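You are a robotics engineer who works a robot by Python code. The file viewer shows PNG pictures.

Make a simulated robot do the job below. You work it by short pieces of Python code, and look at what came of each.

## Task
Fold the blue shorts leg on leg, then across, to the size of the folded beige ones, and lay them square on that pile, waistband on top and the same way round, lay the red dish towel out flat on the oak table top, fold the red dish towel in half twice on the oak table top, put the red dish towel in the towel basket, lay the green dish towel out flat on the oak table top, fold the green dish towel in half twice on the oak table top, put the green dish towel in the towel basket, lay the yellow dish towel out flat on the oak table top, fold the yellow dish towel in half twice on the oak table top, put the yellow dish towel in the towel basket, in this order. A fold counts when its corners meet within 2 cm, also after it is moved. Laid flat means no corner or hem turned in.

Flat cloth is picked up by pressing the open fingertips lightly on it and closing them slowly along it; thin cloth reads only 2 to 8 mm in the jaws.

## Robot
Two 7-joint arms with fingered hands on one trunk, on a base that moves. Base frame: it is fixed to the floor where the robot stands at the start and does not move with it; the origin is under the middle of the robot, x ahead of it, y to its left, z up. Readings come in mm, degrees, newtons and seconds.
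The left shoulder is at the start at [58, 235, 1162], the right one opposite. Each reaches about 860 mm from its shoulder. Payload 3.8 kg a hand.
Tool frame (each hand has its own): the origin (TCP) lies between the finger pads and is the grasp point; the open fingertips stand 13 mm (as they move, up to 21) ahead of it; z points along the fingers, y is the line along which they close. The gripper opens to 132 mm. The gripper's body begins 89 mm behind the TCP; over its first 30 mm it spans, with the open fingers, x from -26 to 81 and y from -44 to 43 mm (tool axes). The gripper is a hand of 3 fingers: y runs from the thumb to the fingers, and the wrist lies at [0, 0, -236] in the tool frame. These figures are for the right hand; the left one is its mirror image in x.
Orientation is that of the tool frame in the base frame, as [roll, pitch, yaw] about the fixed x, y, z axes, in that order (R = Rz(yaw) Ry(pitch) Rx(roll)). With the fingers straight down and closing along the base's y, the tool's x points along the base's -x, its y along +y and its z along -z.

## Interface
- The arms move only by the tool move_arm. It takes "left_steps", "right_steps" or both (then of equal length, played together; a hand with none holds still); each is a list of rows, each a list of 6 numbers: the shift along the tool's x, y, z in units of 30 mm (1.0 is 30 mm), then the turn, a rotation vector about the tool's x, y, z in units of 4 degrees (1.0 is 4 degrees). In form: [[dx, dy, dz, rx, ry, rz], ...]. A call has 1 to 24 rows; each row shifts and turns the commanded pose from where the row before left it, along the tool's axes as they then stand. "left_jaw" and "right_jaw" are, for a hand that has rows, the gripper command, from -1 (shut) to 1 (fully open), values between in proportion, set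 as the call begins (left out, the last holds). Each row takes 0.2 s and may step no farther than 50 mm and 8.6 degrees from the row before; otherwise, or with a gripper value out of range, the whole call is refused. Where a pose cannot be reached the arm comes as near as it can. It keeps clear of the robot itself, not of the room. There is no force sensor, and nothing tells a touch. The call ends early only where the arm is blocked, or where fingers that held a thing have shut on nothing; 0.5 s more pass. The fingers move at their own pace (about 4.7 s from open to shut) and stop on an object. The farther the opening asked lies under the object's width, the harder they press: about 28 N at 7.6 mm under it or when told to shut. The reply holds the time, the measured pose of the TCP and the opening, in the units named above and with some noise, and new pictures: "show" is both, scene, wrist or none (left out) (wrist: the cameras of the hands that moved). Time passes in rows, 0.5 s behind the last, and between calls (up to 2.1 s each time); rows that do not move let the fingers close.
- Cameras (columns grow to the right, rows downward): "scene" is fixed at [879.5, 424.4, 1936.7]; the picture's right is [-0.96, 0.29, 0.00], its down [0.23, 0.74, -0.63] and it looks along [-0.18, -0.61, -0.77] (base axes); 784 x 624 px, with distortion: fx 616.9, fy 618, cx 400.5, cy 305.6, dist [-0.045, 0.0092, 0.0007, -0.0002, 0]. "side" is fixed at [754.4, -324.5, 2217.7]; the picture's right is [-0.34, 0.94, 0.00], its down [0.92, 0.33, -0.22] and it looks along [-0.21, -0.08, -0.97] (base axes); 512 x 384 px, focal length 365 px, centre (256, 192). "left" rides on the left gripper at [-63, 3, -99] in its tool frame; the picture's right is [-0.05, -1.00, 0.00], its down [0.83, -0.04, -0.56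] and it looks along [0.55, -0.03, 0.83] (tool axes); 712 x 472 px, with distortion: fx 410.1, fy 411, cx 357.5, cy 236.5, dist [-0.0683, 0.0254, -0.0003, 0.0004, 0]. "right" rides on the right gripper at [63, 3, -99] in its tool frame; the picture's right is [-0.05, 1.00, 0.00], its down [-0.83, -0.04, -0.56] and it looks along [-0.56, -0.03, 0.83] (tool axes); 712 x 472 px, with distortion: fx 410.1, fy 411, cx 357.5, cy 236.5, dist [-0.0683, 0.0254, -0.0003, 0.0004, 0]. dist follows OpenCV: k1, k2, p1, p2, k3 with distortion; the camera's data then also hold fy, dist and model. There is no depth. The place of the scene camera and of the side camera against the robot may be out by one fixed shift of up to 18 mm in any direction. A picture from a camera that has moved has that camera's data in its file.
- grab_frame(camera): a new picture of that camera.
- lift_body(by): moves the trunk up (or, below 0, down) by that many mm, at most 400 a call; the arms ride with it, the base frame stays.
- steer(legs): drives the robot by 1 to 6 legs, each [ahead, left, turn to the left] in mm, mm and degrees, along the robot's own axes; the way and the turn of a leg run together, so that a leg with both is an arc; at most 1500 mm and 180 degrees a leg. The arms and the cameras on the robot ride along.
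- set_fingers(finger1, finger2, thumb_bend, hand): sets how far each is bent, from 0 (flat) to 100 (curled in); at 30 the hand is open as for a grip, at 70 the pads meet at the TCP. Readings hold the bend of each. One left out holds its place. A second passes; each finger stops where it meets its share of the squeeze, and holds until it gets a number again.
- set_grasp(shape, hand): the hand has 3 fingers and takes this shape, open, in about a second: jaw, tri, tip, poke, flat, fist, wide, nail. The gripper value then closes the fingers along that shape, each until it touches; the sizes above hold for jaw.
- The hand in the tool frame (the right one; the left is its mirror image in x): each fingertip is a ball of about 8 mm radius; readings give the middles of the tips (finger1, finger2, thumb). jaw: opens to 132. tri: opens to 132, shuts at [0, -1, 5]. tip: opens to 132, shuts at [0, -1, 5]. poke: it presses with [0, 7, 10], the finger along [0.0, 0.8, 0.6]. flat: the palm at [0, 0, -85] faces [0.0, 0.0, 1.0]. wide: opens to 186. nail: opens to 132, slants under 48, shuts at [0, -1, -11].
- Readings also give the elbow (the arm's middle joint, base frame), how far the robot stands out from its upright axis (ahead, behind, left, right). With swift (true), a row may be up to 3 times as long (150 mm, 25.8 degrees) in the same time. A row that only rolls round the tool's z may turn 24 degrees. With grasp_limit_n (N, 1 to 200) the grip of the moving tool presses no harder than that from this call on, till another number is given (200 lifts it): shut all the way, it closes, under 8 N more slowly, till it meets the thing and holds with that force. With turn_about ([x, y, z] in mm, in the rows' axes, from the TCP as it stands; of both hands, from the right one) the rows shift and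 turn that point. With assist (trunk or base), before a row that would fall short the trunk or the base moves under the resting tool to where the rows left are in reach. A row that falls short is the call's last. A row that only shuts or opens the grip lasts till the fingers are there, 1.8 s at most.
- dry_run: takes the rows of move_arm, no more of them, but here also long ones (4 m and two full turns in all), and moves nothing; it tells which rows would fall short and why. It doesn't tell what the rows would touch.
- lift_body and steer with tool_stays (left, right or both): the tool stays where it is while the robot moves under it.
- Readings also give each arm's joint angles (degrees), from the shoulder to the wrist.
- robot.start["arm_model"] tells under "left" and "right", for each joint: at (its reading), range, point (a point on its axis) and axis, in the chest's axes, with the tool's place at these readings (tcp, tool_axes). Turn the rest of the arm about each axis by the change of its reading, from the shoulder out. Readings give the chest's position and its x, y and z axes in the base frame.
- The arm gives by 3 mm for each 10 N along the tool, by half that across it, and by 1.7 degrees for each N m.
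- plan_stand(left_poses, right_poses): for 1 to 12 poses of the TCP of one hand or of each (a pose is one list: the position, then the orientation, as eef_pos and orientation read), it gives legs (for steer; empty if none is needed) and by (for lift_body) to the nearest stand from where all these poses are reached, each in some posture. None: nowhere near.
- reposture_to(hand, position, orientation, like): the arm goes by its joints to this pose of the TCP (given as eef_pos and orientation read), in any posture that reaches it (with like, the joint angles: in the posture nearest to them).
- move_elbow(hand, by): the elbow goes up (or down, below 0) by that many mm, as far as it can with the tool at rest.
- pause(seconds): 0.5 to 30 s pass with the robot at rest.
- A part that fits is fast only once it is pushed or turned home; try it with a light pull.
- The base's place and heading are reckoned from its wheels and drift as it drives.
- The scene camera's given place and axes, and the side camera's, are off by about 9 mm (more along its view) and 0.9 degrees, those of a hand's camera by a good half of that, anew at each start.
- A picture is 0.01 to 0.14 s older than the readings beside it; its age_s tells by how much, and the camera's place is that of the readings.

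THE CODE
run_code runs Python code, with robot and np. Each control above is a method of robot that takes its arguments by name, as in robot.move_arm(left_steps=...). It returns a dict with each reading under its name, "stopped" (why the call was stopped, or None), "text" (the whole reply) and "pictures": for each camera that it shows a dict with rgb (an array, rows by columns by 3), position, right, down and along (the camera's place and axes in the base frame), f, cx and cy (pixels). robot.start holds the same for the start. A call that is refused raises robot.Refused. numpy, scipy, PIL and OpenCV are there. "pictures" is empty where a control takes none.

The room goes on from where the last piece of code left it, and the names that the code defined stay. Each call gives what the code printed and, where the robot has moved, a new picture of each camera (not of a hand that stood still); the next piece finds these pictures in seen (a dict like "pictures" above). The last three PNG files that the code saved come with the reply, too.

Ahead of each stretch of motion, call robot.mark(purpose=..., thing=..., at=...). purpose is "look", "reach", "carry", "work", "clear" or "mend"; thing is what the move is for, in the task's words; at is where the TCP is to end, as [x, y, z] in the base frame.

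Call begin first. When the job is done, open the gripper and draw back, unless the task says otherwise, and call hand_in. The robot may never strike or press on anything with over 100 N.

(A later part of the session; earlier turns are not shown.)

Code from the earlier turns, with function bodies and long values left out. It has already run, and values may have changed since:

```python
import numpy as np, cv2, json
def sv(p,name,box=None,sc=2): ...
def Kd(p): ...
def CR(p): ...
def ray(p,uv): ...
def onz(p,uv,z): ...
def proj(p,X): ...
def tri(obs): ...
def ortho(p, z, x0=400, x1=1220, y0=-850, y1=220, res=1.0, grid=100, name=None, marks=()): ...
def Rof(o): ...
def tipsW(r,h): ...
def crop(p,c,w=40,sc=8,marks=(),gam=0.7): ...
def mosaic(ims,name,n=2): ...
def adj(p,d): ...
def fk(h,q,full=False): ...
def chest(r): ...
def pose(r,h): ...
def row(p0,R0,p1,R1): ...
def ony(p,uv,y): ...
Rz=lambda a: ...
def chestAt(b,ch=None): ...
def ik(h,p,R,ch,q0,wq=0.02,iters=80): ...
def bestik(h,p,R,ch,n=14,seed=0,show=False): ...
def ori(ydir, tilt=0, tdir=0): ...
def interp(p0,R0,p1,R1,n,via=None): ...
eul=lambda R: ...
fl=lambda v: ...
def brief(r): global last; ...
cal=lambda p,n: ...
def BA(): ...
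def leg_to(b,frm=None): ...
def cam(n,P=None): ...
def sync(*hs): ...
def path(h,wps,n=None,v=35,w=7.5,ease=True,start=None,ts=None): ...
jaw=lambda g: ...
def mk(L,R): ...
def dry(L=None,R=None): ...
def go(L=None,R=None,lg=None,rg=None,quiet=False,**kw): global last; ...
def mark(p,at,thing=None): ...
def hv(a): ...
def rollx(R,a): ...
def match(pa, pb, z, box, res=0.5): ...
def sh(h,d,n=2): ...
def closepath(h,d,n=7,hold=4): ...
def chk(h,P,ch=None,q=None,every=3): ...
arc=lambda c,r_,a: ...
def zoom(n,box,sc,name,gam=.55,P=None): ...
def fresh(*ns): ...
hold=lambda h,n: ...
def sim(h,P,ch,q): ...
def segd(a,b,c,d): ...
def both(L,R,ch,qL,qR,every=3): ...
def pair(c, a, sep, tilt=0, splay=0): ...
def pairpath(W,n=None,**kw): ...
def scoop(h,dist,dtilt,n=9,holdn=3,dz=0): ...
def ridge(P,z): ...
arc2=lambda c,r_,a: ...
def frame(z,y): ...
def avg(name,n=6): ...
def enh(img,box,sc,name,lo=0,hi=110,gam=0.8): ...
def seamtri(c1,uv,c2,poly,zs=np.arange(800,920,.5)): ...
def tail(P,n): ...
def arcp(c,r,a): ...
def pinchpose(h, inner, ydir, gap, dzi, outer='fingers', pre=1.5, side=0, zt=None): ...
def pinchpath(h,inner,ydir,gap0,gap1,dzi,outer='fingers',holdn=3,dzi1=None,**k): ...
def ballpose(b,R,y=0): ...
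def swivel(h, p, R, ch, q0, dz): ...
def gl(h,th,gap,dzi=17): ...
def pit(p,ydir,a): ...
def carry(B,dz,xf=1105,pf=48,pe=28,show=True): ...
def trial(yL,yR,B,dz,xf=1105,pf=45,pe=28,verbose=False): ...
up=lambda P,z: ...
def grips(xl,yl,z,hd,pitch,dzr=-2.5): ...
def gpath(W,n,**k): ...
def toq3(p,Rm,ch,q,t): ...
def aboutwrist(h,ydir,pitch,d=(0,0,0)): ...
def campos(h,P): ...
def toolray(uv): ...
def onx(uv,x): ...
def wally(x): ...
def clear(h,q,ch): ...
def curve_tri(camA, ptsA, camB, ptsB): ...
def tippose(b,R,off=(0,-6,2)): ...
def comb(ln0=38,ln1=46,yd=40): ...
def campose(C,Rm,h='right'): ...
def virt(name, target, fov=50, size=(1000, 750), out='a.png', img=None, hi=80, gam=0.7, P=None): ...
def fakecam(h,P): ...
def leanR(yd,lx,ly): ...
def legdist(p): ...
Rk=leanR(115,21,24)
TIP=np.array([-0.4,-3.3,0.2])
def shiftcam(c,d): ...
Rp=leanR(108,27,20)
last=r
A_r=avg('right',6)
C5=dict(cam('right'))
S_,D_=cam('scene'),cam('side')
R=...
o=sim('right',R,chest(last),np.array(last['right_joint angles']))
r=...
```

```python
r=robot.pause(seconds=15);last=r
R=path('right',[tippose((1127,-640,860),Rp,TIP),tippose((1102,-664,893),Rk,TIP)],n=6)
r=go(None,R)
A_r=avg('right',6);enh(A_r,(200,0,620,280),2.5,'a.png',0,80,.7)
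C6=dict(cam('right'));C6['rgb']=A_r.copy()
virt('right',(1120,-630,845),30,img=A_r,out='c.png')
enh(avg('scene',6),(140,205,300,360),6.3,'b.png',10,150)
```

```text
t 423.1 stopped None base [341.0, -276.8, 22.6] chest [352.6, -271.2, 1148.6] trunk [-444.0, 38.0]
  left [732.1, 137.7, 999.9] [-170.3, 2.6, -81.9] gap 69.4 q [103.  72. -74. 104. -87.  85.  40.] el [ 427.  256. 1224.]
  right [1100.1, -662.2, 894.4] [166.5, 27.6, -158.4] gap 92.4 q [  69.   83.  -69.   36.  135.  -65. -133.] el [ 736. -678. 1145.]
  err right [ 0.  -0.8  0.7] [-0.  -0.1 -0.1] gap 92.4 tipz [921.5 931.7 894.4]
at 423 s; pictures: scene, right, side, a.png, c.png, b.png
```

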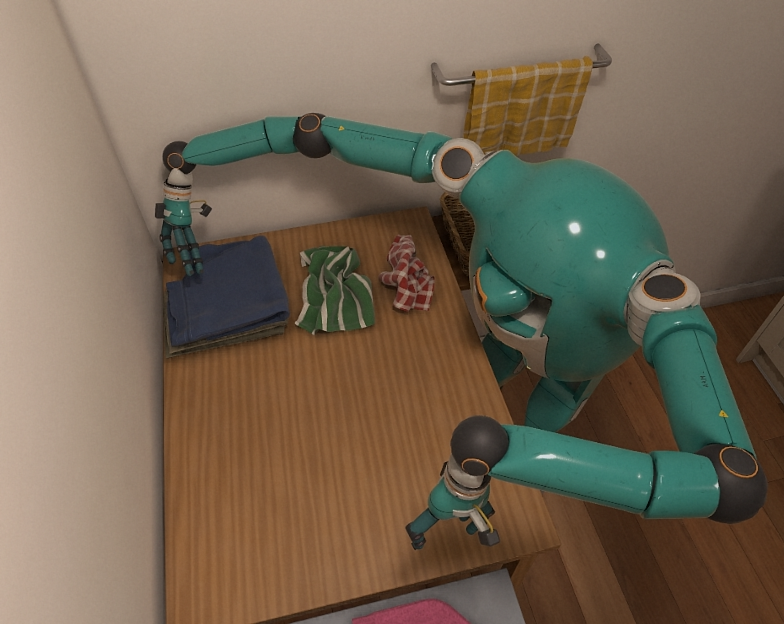

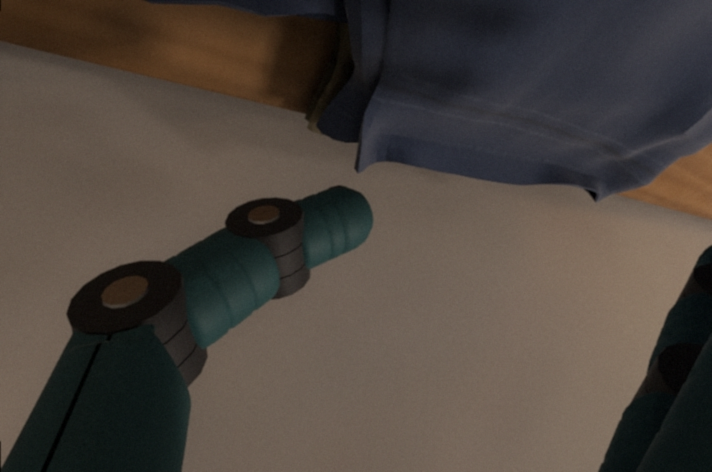

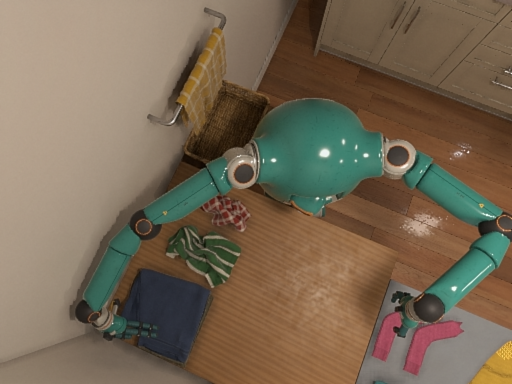

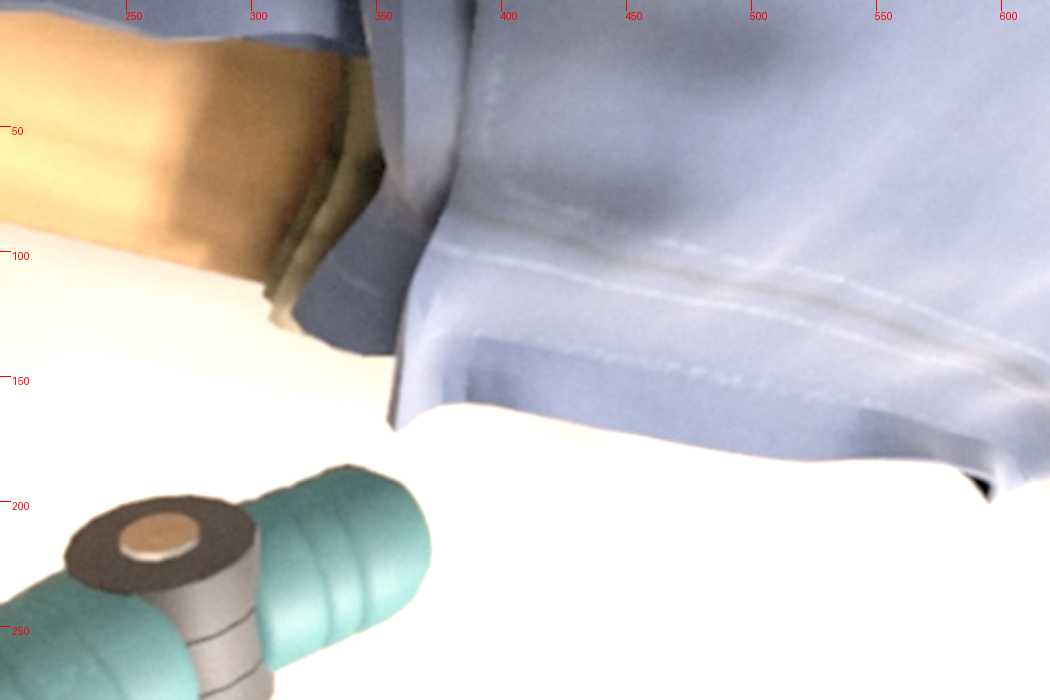

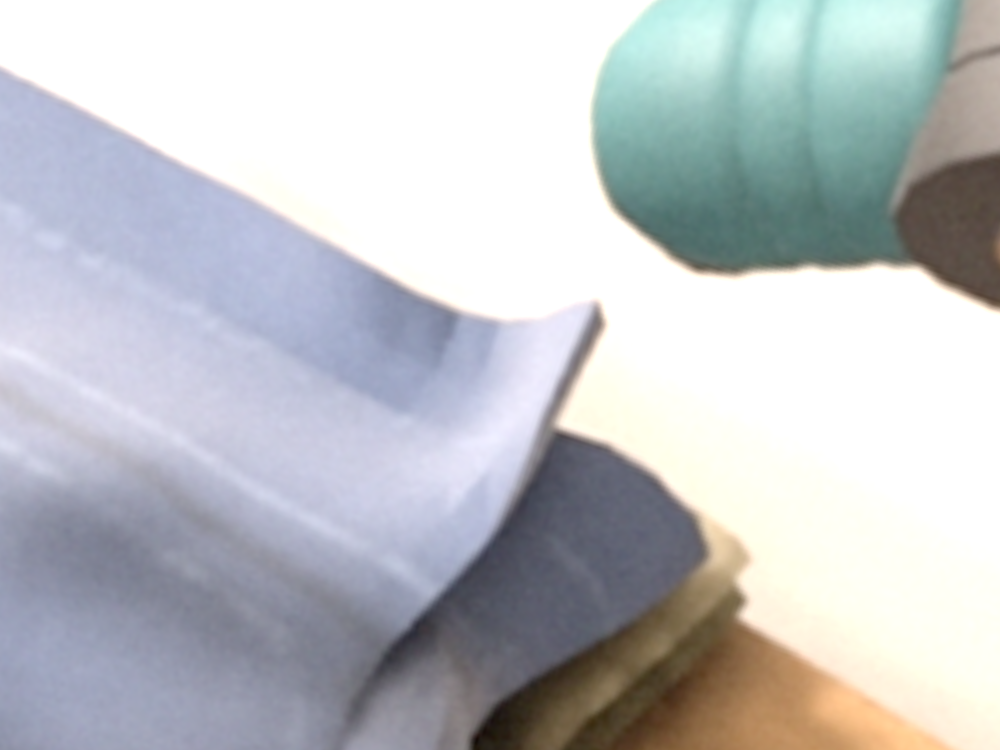

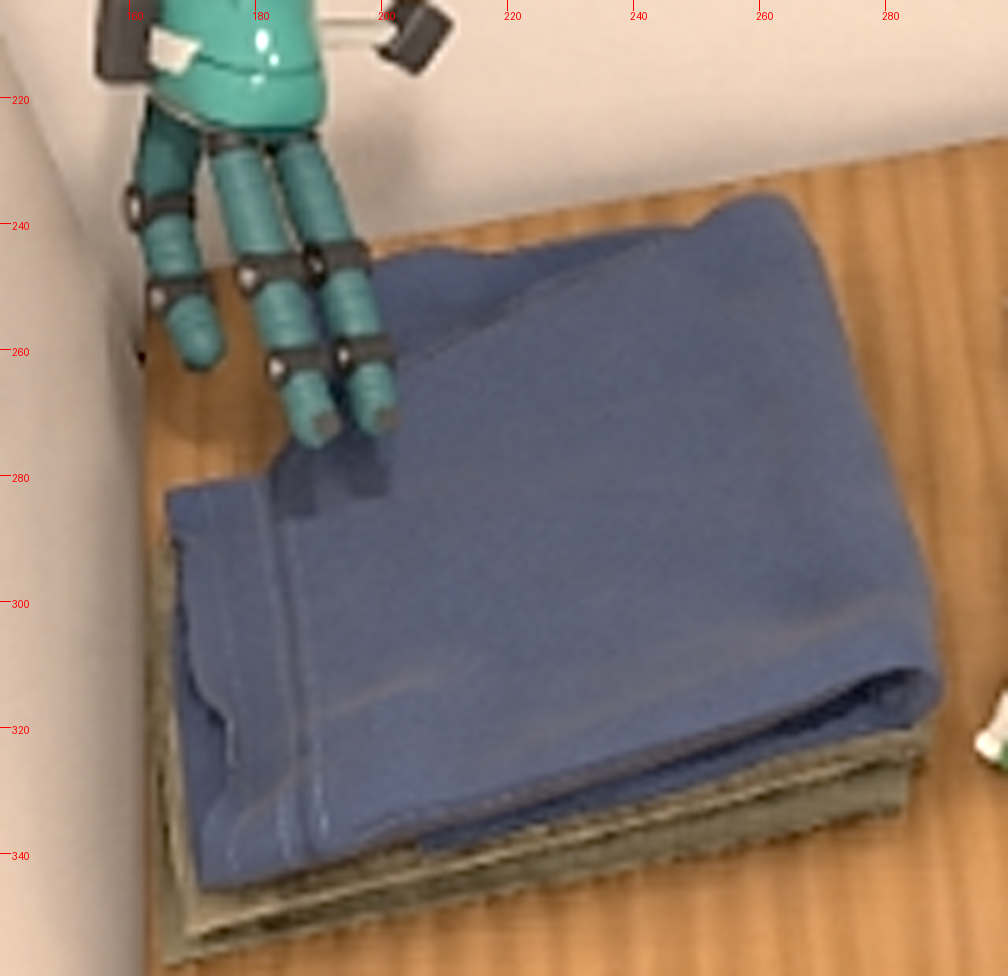

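```python
fresh('scene');S_=cam('scene')
for nm,uv,zs in(('W2 corner',(316,126),(822,826,830)),('W2 edge',(335,94),(826,832,838)),('W2 edge seam',(353,66),(830,836,842)),('apex',(367,80),(840,846)),('beige edge',(340,57),(816,820)),('beige corner',(308,128),(814,818)),('W1 corner',(357,172),(846,852)),('W1 seam',(378,84),(842,848)),('hem',(343,21),(836,844))):
    print(nm,[onz(C6,uv,z).round().tolist() for z in zs])
print('W1',tri([(shiftcam(C6,(2,13,0)),(357,172)),(S_,(164.8,282.7))]))
print('W1 seam',tri([(shiftcam(C6,(2,13,0)),(378,84)),(S_,(182,280))]))
```

```text
W2 corner [[1134.0, -646.0, 822.0], [1130.0, -648.0, 826.0], [1126.0, -650.0, 830.0]]
W2 edge [[1112.0, -646.0, 826.0], [1107.0, -650.0, 832.0], [1103.0, -653.0, 838.0]]
W2 edge seam [[1095.0, -647.0, 830.0], [1091.0, -650.0, 836.0], [1087.0, -654.0, 842.0]]
apex [[1093.0, -645.0, 840.0], [1089.0, -649.0, 846.0]]
beige edge [[1102.0, -646.0, 816.0], [1099.0, -648.0, 820.0]]
beige corner [[1143.0, -645.0, 814.0], [1139.0, -647.0, 818.0]]
W1 corner [[1133.0, -631.0, 846.0], [1127.0, -636.0, 852.0]]
W1 seam [[1092.0, -642.0, 842.0], [1088.0, -646.0, 848.0]]
hem [[1077.0, -660.0, 836.0], [1073.0, -664.0, 844.0]]
W1 (array([1130.2, -622.1,  851.1]), [0.3823719489090109, 0.38237194890966614])
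W1 seam (array([1093.5, -628.8,  842. ]), [0.24518598684265056, 0.2451859868427854])
at 423 s; pictures: none, as the robot has not moved
```

```python
R=path('right',[tippose((1094,-668,850),Rk,TIP),tippose((1092,-664,827),Rk,TIP),tippose((1091,-636,827),Rk,TIP),tippose((1096,-628,836),leanR(114,22,24),TIP),tippose((1111,-626,853),leanR(110,25,23),TIP)],n=12)
o=sim('right',R,chest(last),np.array(last['right_joint angles']));print(np.min([clear('right',a[1],chest(last)) for a in o],0),[round((p+Rm@np.array([12,103,-13]))[2]) for p,Rm in R])
```

```text
[157  57   8] [915, 903, 892, 880, 866, 855, 855, 855, 858, 867, 875, 880]
at 423 s; pictures: none, as the robot has not moved
```

```python
Rk2=leanR(114,20,25)
R=path('right',[tippose((1094,-665,850),Rk2,TIP),tippose((1092,-662,828),Rk2,TIP),tippose((1091,-636,828),leanR(112,21,27),TIP),tippose((1096,-628,837),leanR(112,22,26),TIP),tippose((1111,-626,853),leanR(110,25,23),TIP)],n=12)
if dry(None,R): r=go(None,R);print(tipsW(r,'right').round(),r['right_fingertips'])
enh(avg('right',4),(150,50,620,400),2.2,'a.png',0,80,.7)
enh(avg('scene',4),(140,205,300,360),6.3,'b.png',10,150)
```

```text
every row is in reach
t 426.0 stopped None base [341.0, -276.8, 22.6] chest [352.3, -271.3, 1148.9] trunk [-444.0, 38.0]
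  left [732.1, 137.7, 1000.0] [-170.3, 2.6, -81.9] gap 69.4 q [103.  72. -74. 104. -87.  85.  40.] el [ 427.  256. 1224.]
  right [1108.7, -623.5, 853.7] [166.4, 29.7, -163.7] gap 92.8 q [  66.   84.  -72.   48.  136.  -50. -123.] el [ 730. -685. 1139.]
  err right [-0.6 -0.3  0.1] [ 0.2 -0.1 -0.1] gap 92.8 tipz [879.9 890.9 853.7]
[[1054. -538.  880.]
 [1075. -533.  891.]
 [1110. -626.  854.]] [[12.1, 103.5, -13.1], [-12.8, 102.0, -11.9], [-0.4, -3.0, -0.5]]
at 426 s; pictures: scene, right, side, a.png, b.png
```

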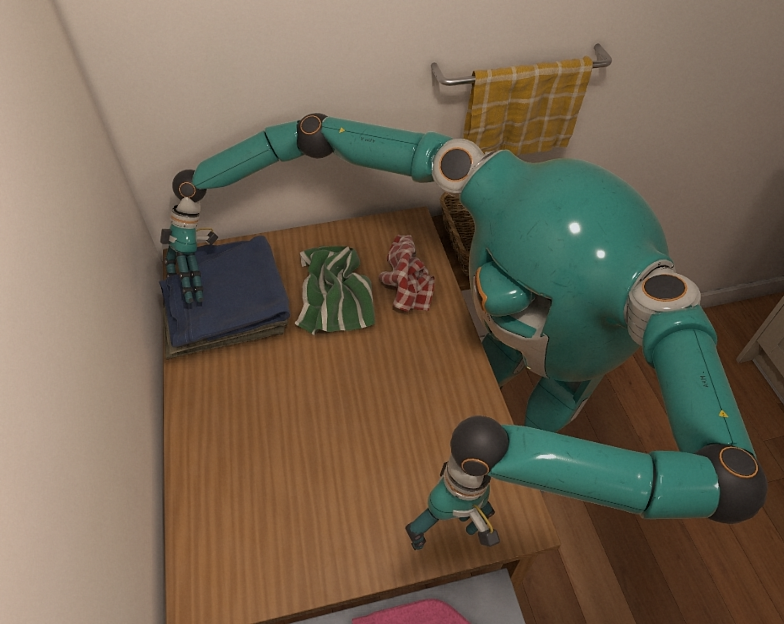

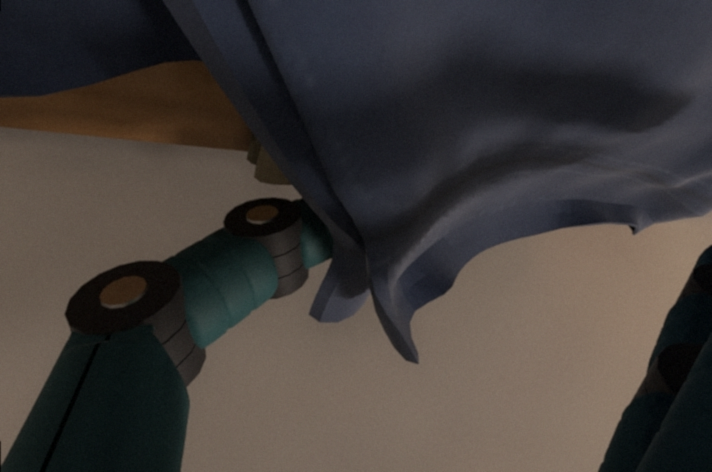

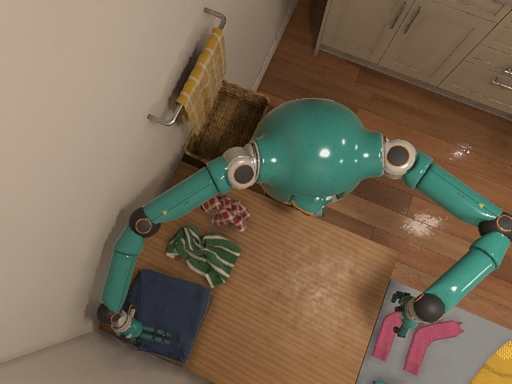

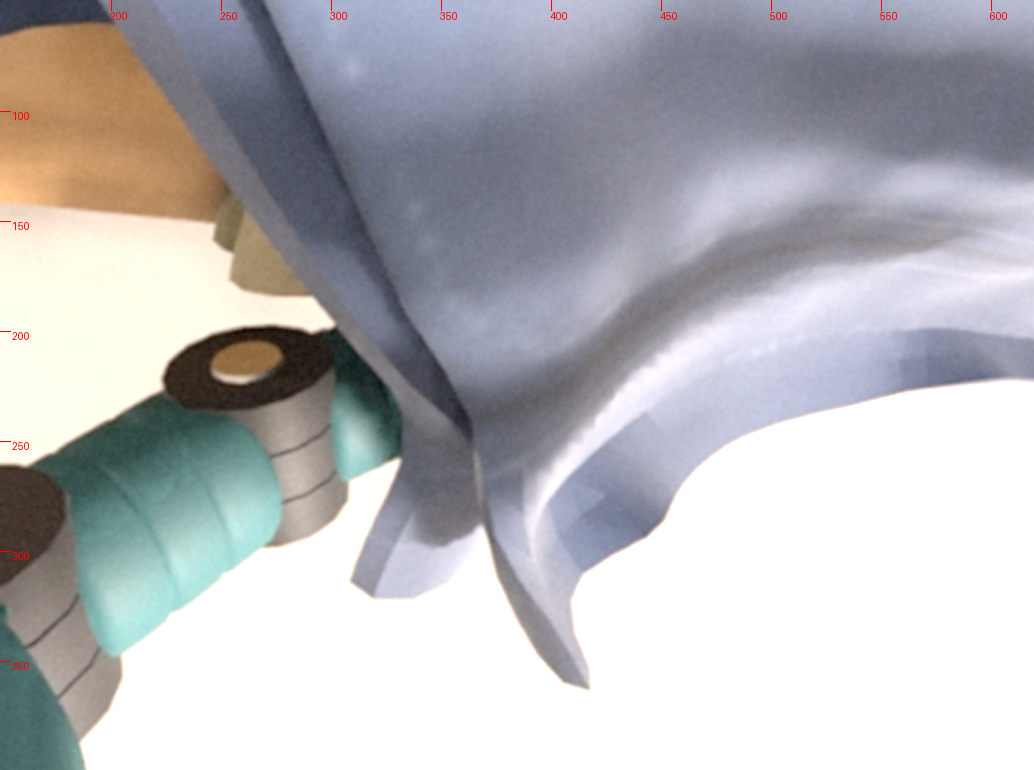

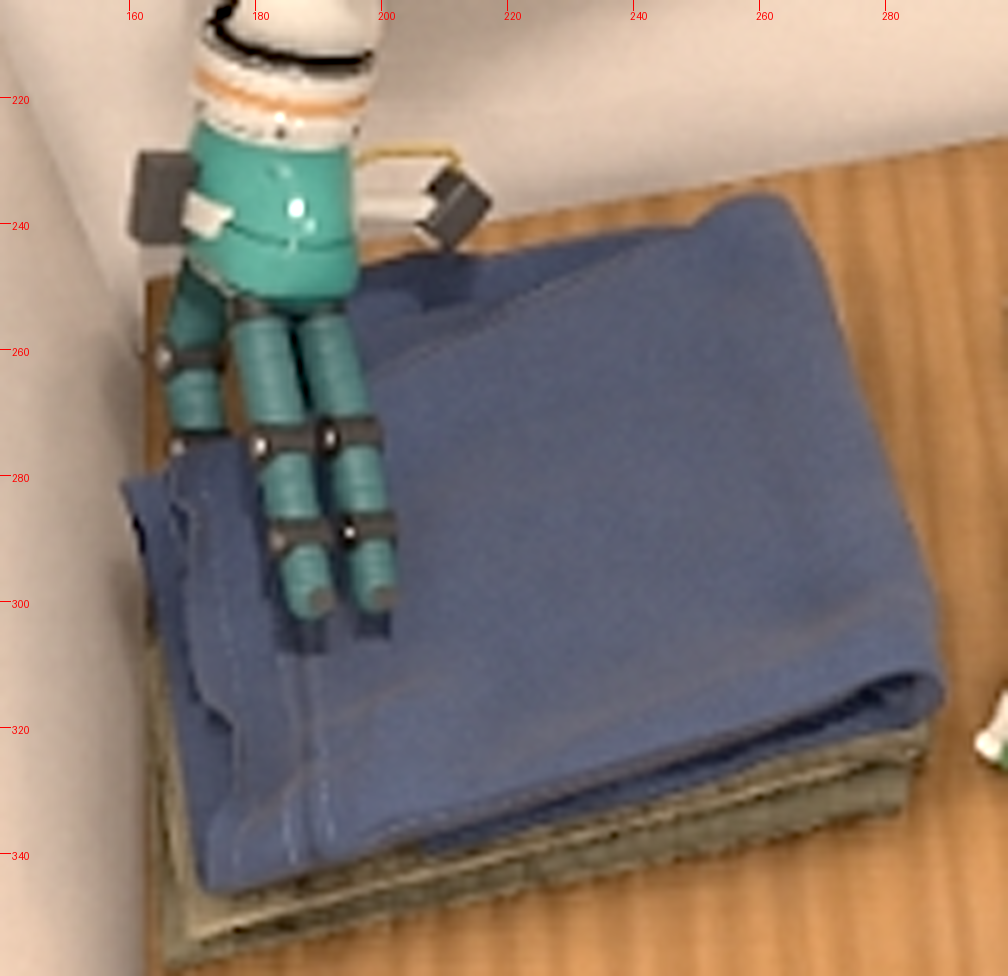

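```python
fresh('right','scene');Cx=shiftcam(cam('right'),(2,13,0))
print('W2',tri([(Cx,(309,314)),(cam('scene'),(158.5,281))]),'W1',tri([(Cx,(417,362)),(cam('scene'),(166,276))]))
r=go(None,path('right',[tippose((1120,-629,853),leanR(114,25,24),TIP)],n=2))
r=robot.set_fingers(hand='right',finger1=56,finger2=56);last=r
r=robot.pause(seconds=0.8);last=r;print(r['right_fingertips'],tipsW(r,'right').round())
enh(avg('right',4),(150,50,620,400),2.2,'a.png',0,80,.7)
enh(avg('scene',4),(140,205,300,360),6.3,'b.png',10,150)
```

```text
W2 (array([1140.6, -615.7,  868.7]), [0.8536898106132935, 0.853689810613056]) W1 (array([1116.3, -598.7,  893.8]), [1.29151161223297, 1.291511612232759])
t 426.9 stopped None base [341.0, -276.8, 22.6] chest [352.2, -271.3, 1149.0] trunk [-444.0, 38.0]
  left [732.0, 137.7, 1000.0] [-170.3, 2.6, -81.9] gap 69.4 q [103.  72. -74. 104. -87.  85.  40.] el [ 427.  256. 1224.]
  right [1118.2, -626.8, 853.7] [167.8, 30.6, -159.4] gap 92.8 q [  67.   80.  -70.   41.  136.  -54. -130.] el [ 740. -671. 1128.]
  err right [ 0.1 -0.5  0.1] [-0.1  0.1 -0.1] gap 92.8 tipz [877.4 888.8 853.8]
[[12.2, 32.8, 6.4], [-12.0, 70.1, 8.9], [0.1, -5.9, 1.6]] [[1096. -599.  848.]
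 [1100. -558.  865.]
 [1122. -632.  851.]]
at 429 s; pictures: scene, right, side, a.png, b.png
```

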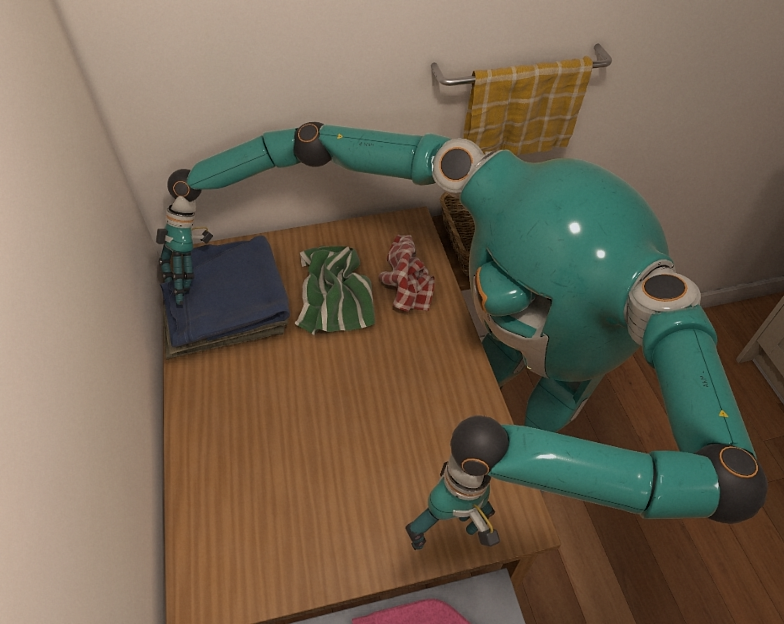

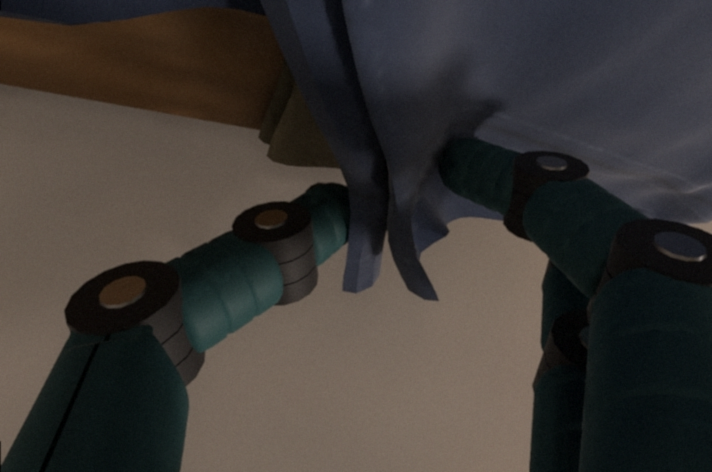

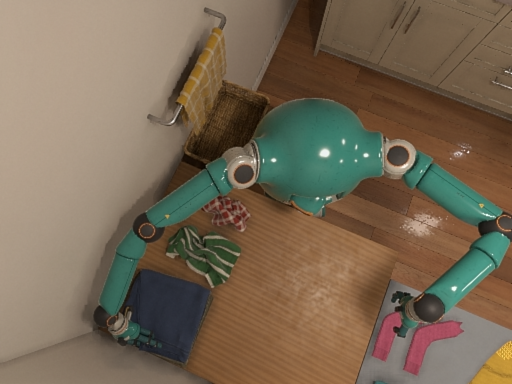

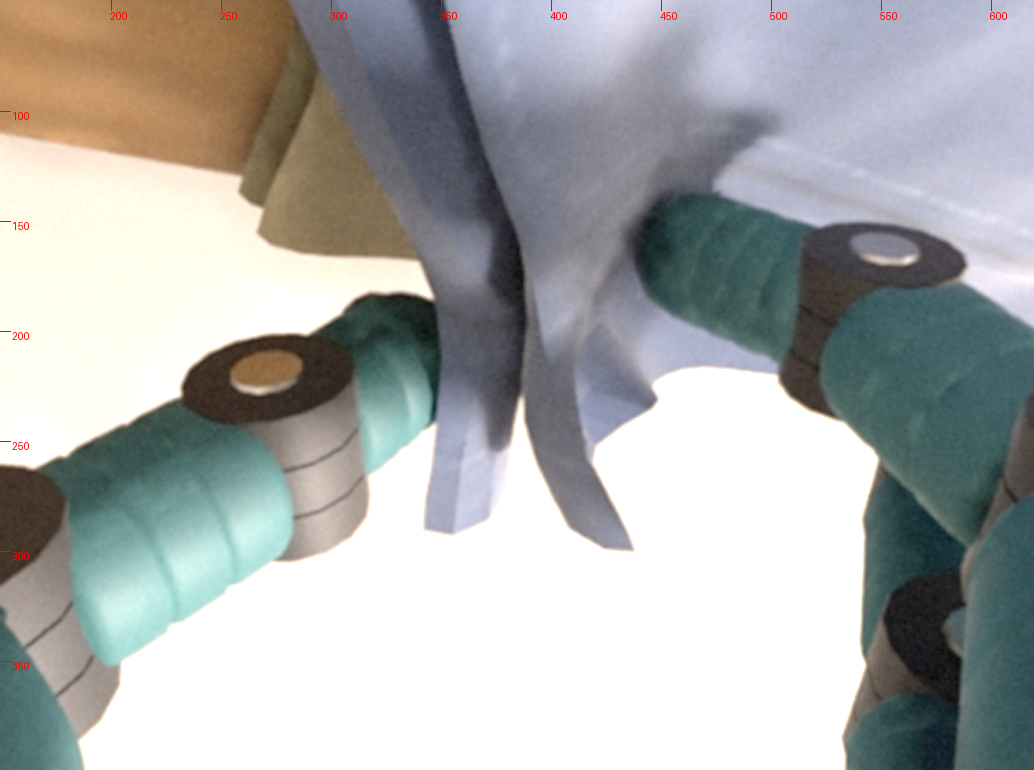

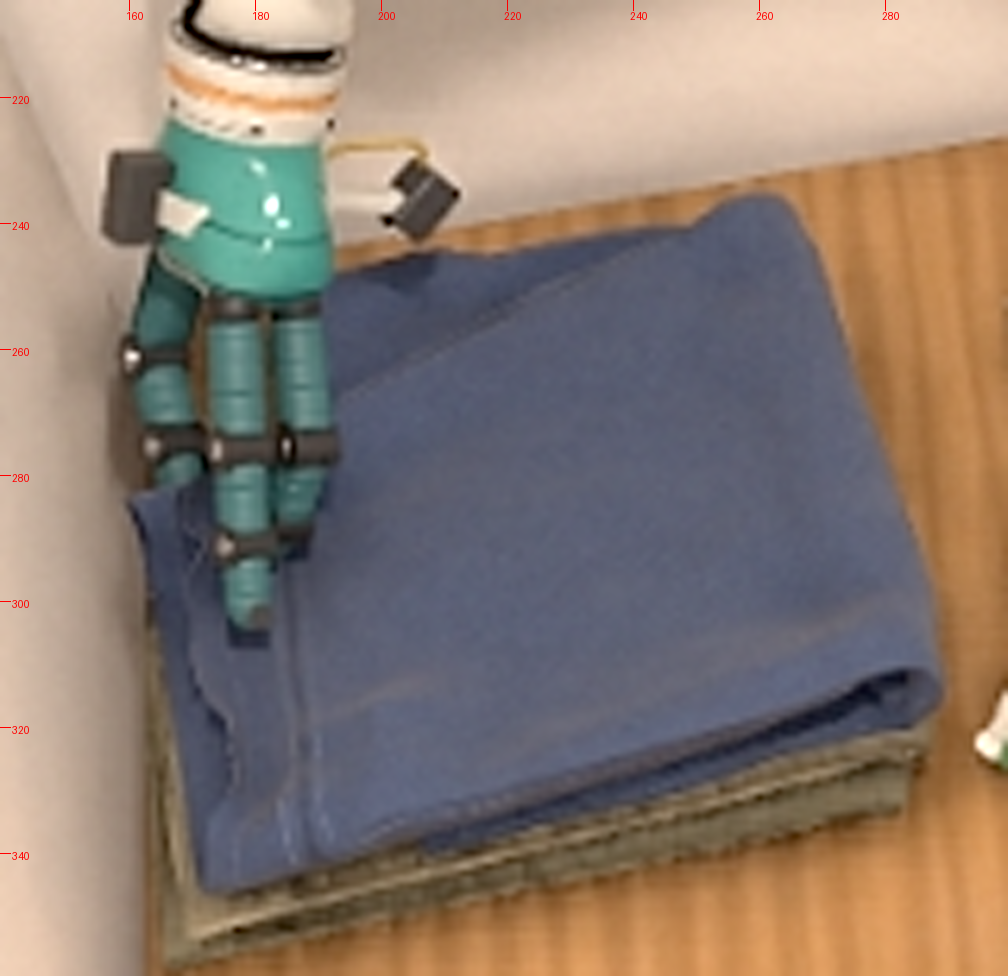

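```python
R=tail(path('right',[tippose((1113,-627,861),leanR(110,28,22),TIP)],n=3,ease=False),5)
r=go(None,R,rg=0);print(r['right_fingertips'],tipsW(r,'right').round())
enh(avg('right',4),(150,50,620,400),2.2,'a.png',0,80,.7)
enh(avg('scene',4),(140,205,300,360),6.3,'b.png',10,150)
```

```text
t 431.3 stopped None base [341.0, -276.8, 22.6] chest [352.3, -271.2, 1149.0] trunk [-444.0, 38.0]
  left [732.0, 137.8, 999.9] [-170.3, 2.6, -81.9] gap 69.4 q [103.  72. -74. 104. -87.  85.  40.] el [ 427.  256. 1224.]
  right [1111.0, -624.6, 861.7] [169.0, 31.9, -163.1] gap 16.4 q [  65.   86.  -72.   54.  133.  -45. -121.] el [ 722. -694. 1148.]
  err right [-0.3 -0.4  0.2] [-0.2  0.1  0. ] gap 16.4 tipz [851.9 872.1 856. ]
[[11.7, 17.0, 7.6], [-11.6, 51.9, 5.0], [1.2, -3.3, 5.4]] [[1098. -609.  852.]
 [1103. -573.  872.]
 [1114. -626.  856.]]
at 431 s; pictures: scene, right, side, a.png, b.png
```

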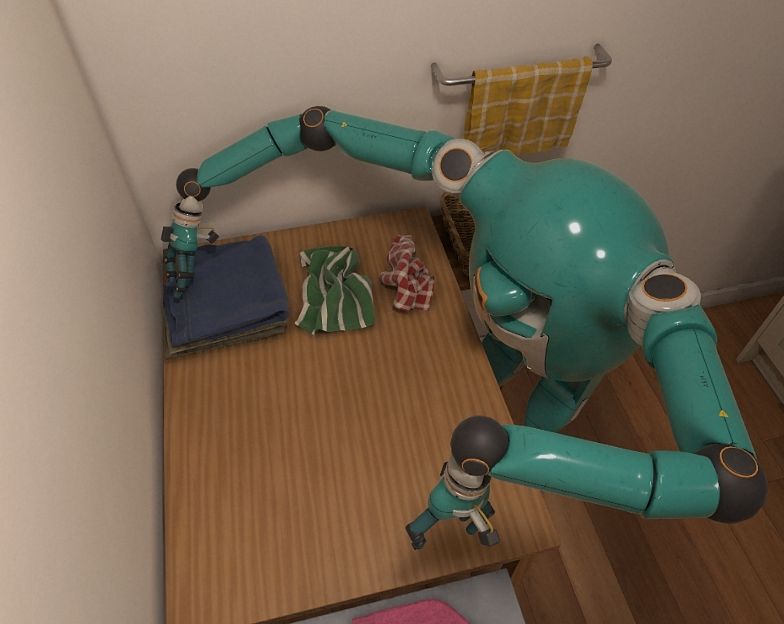

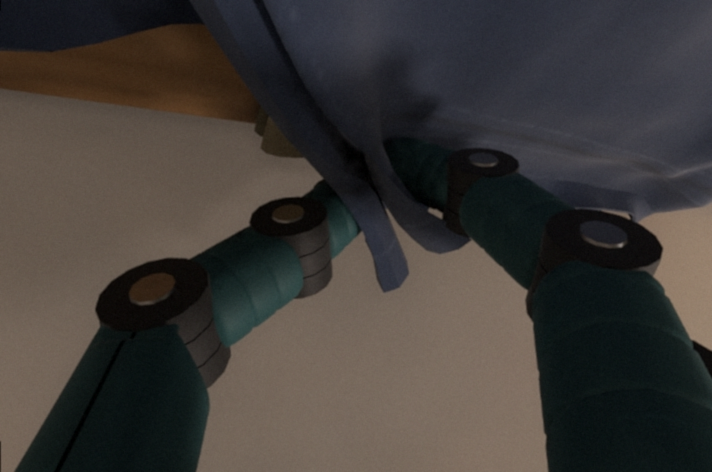

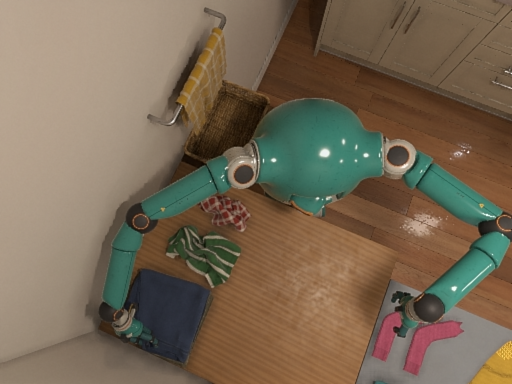

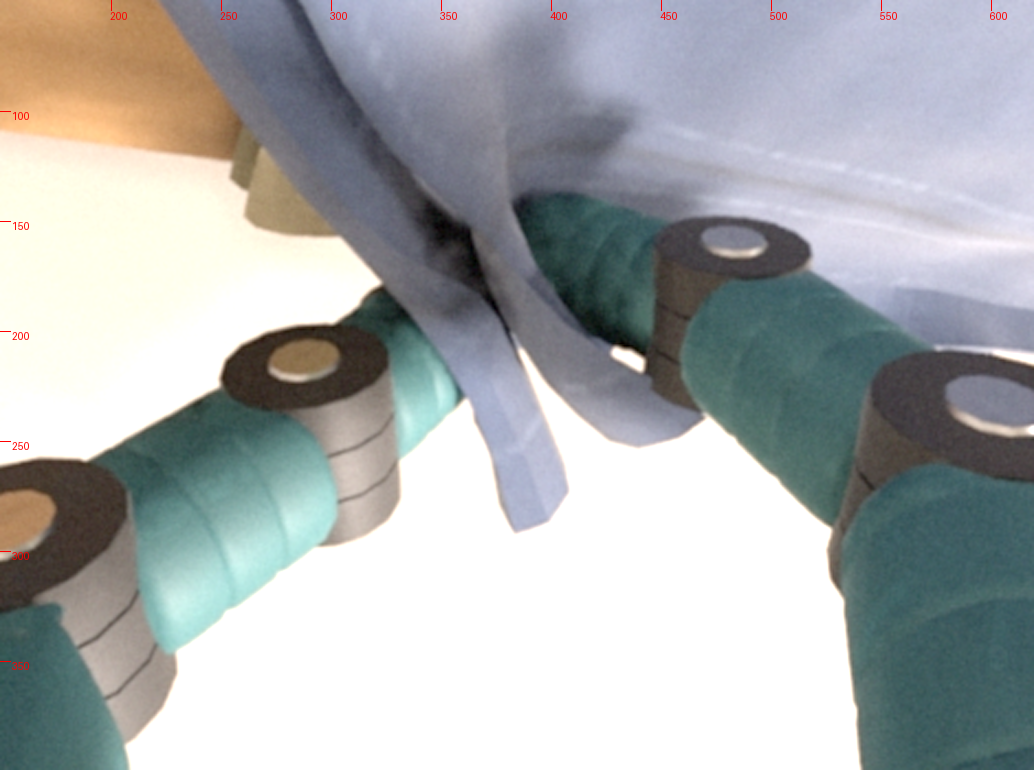

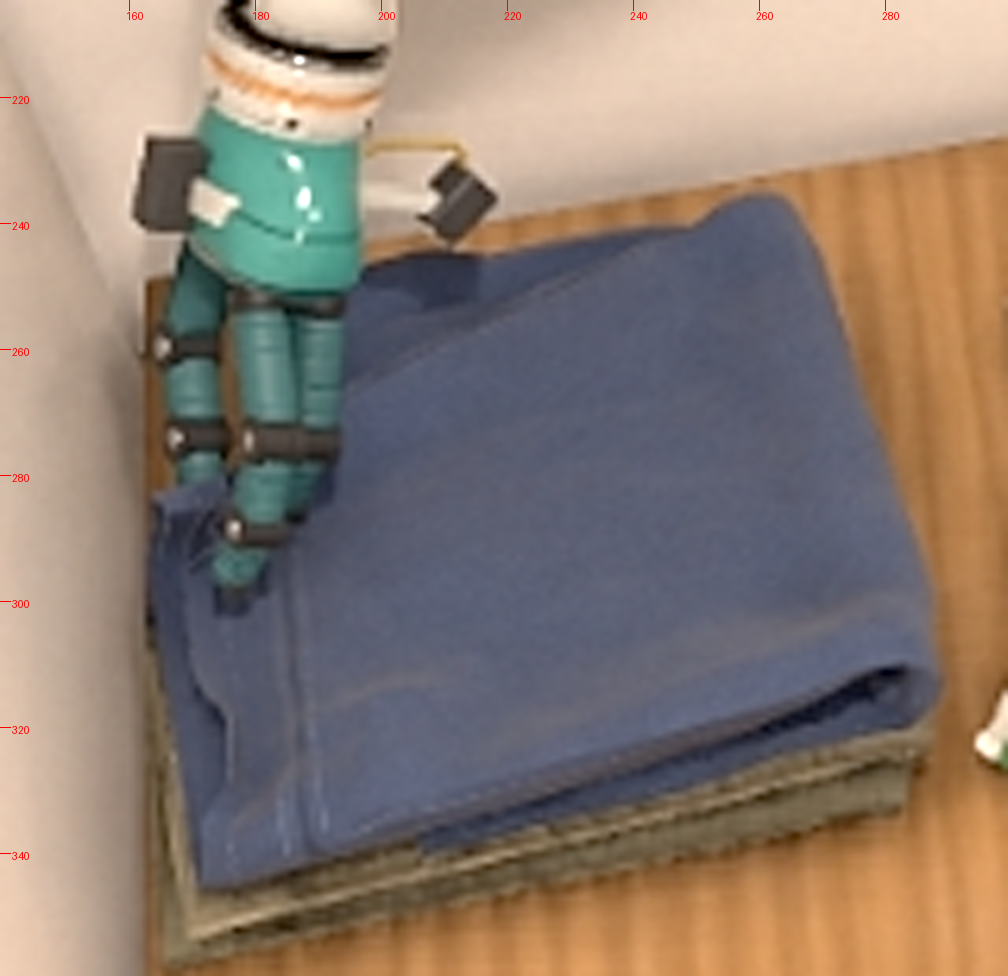

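```python
fresh('right','scene','side')
print(last['text'][:1500])
zoom('right',(0,0,712,472),1.5,'a.png')
zoom('scene',(200,0,500,200),4,'b.png')
```

```text
t: 431.3
left_eef_pos: [732.0, 137.8, 999.9]
left_orientation: [-170.3, 2.6, -81.9]
left_finger_gap: 69.4
left_shape: jaw
left_bend: [49.0, 49.0, 49.0]
left_fingertips: [[-11.8, 43.0, 5.4], [11.8, 43.2, 5.0], [-0.2, -43.8, 4.4]]
left_joint angles: [102.8, 72.5, -73.7, 104.2, -86.7, 84.8, 40.4]
left_elbow: [427.0, 256.1, 1223.9]
right_eef_pos: [1111.0, -624.6, 861.7]
right_orientation: [169.0, 31.9, -163.1]
right_finger_gap: 16.4
right_shape: jaw
right_bend: [64.0, 43.0, 70.0]
right_fingertips: [[11.7, 17.0, 7.6], [-11.6, 51.9, 5.0], [1.2, -3.3, 5.4]]
right_joint angles: [65.3, 86.4, -71.5, 54.2, 133.3, -44.7, -120.6]
right_elbow: [722.0, -693.9, 1148.0]
right joints allow a turn about the tool's z of: [300.0, -50.0]
trunk travel left (down, up): [-444.0, 38.0]
robot x, y, heading: [341.0, -276.8, 22.6]
stands out: [600.0, 280.0, 530.0, 700.0]
chest position: [352.3, -271.2, 1149.0]
chest axes: [[0.8851, 0.3702, -0.282], [-0.3859, 0.9225, 0.0], [0.2602, 0.1089, 0.9594]]
<lambda> (h, n)
at 431 s; pictures: a.png, b.png
```

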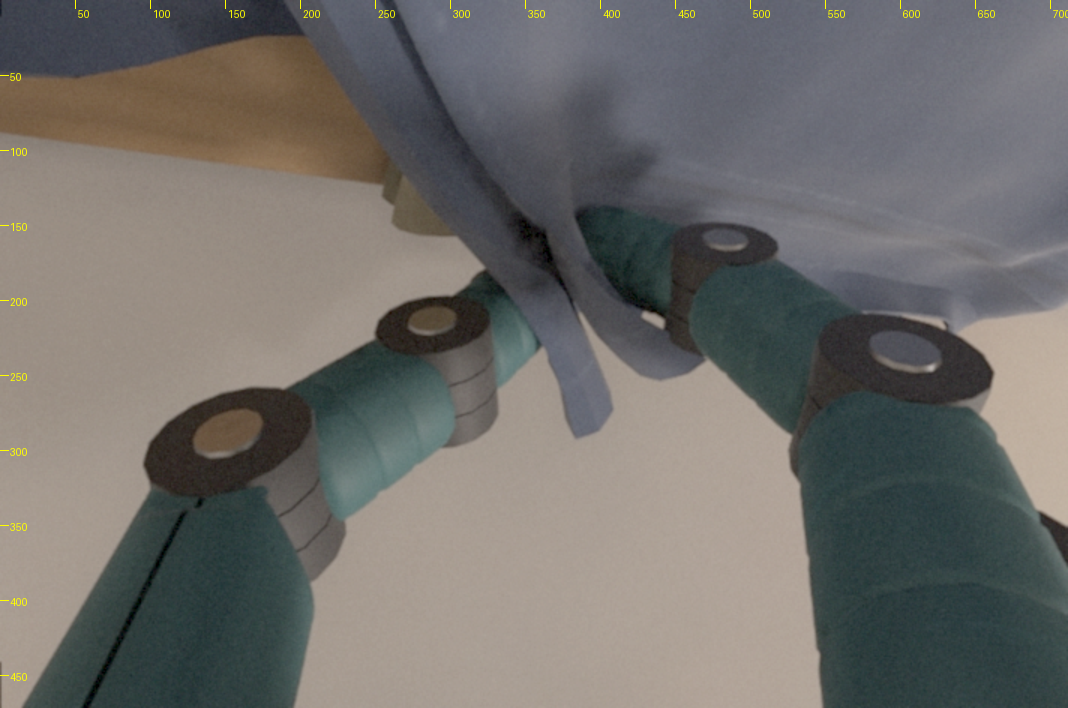

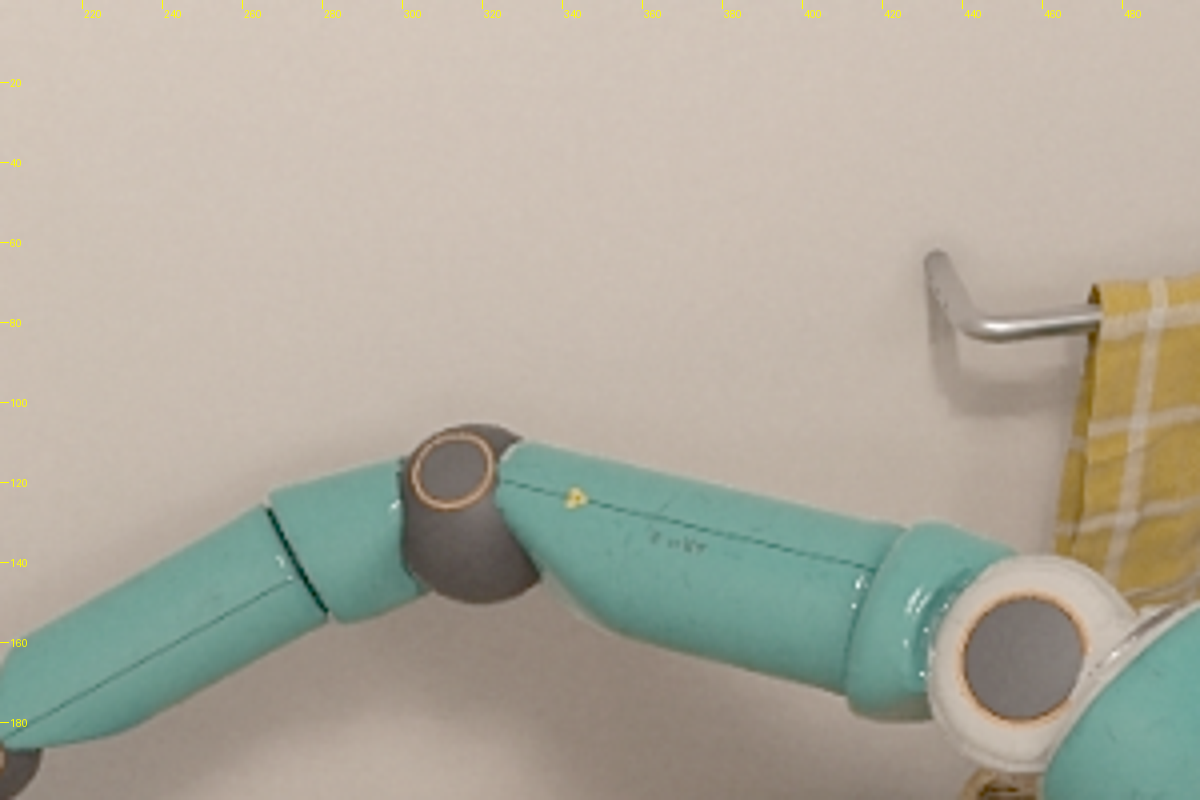

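```python
zoom('scene',(0,0,784,624),1.6,'a.png')
zoom('scene',(100,150,330,380),4.5,'b.png')
zoom('side',(0,0,512,384),2.2,'c.png')
```

```text
at 431 s; pictures: a.png, b.png, c.png
```

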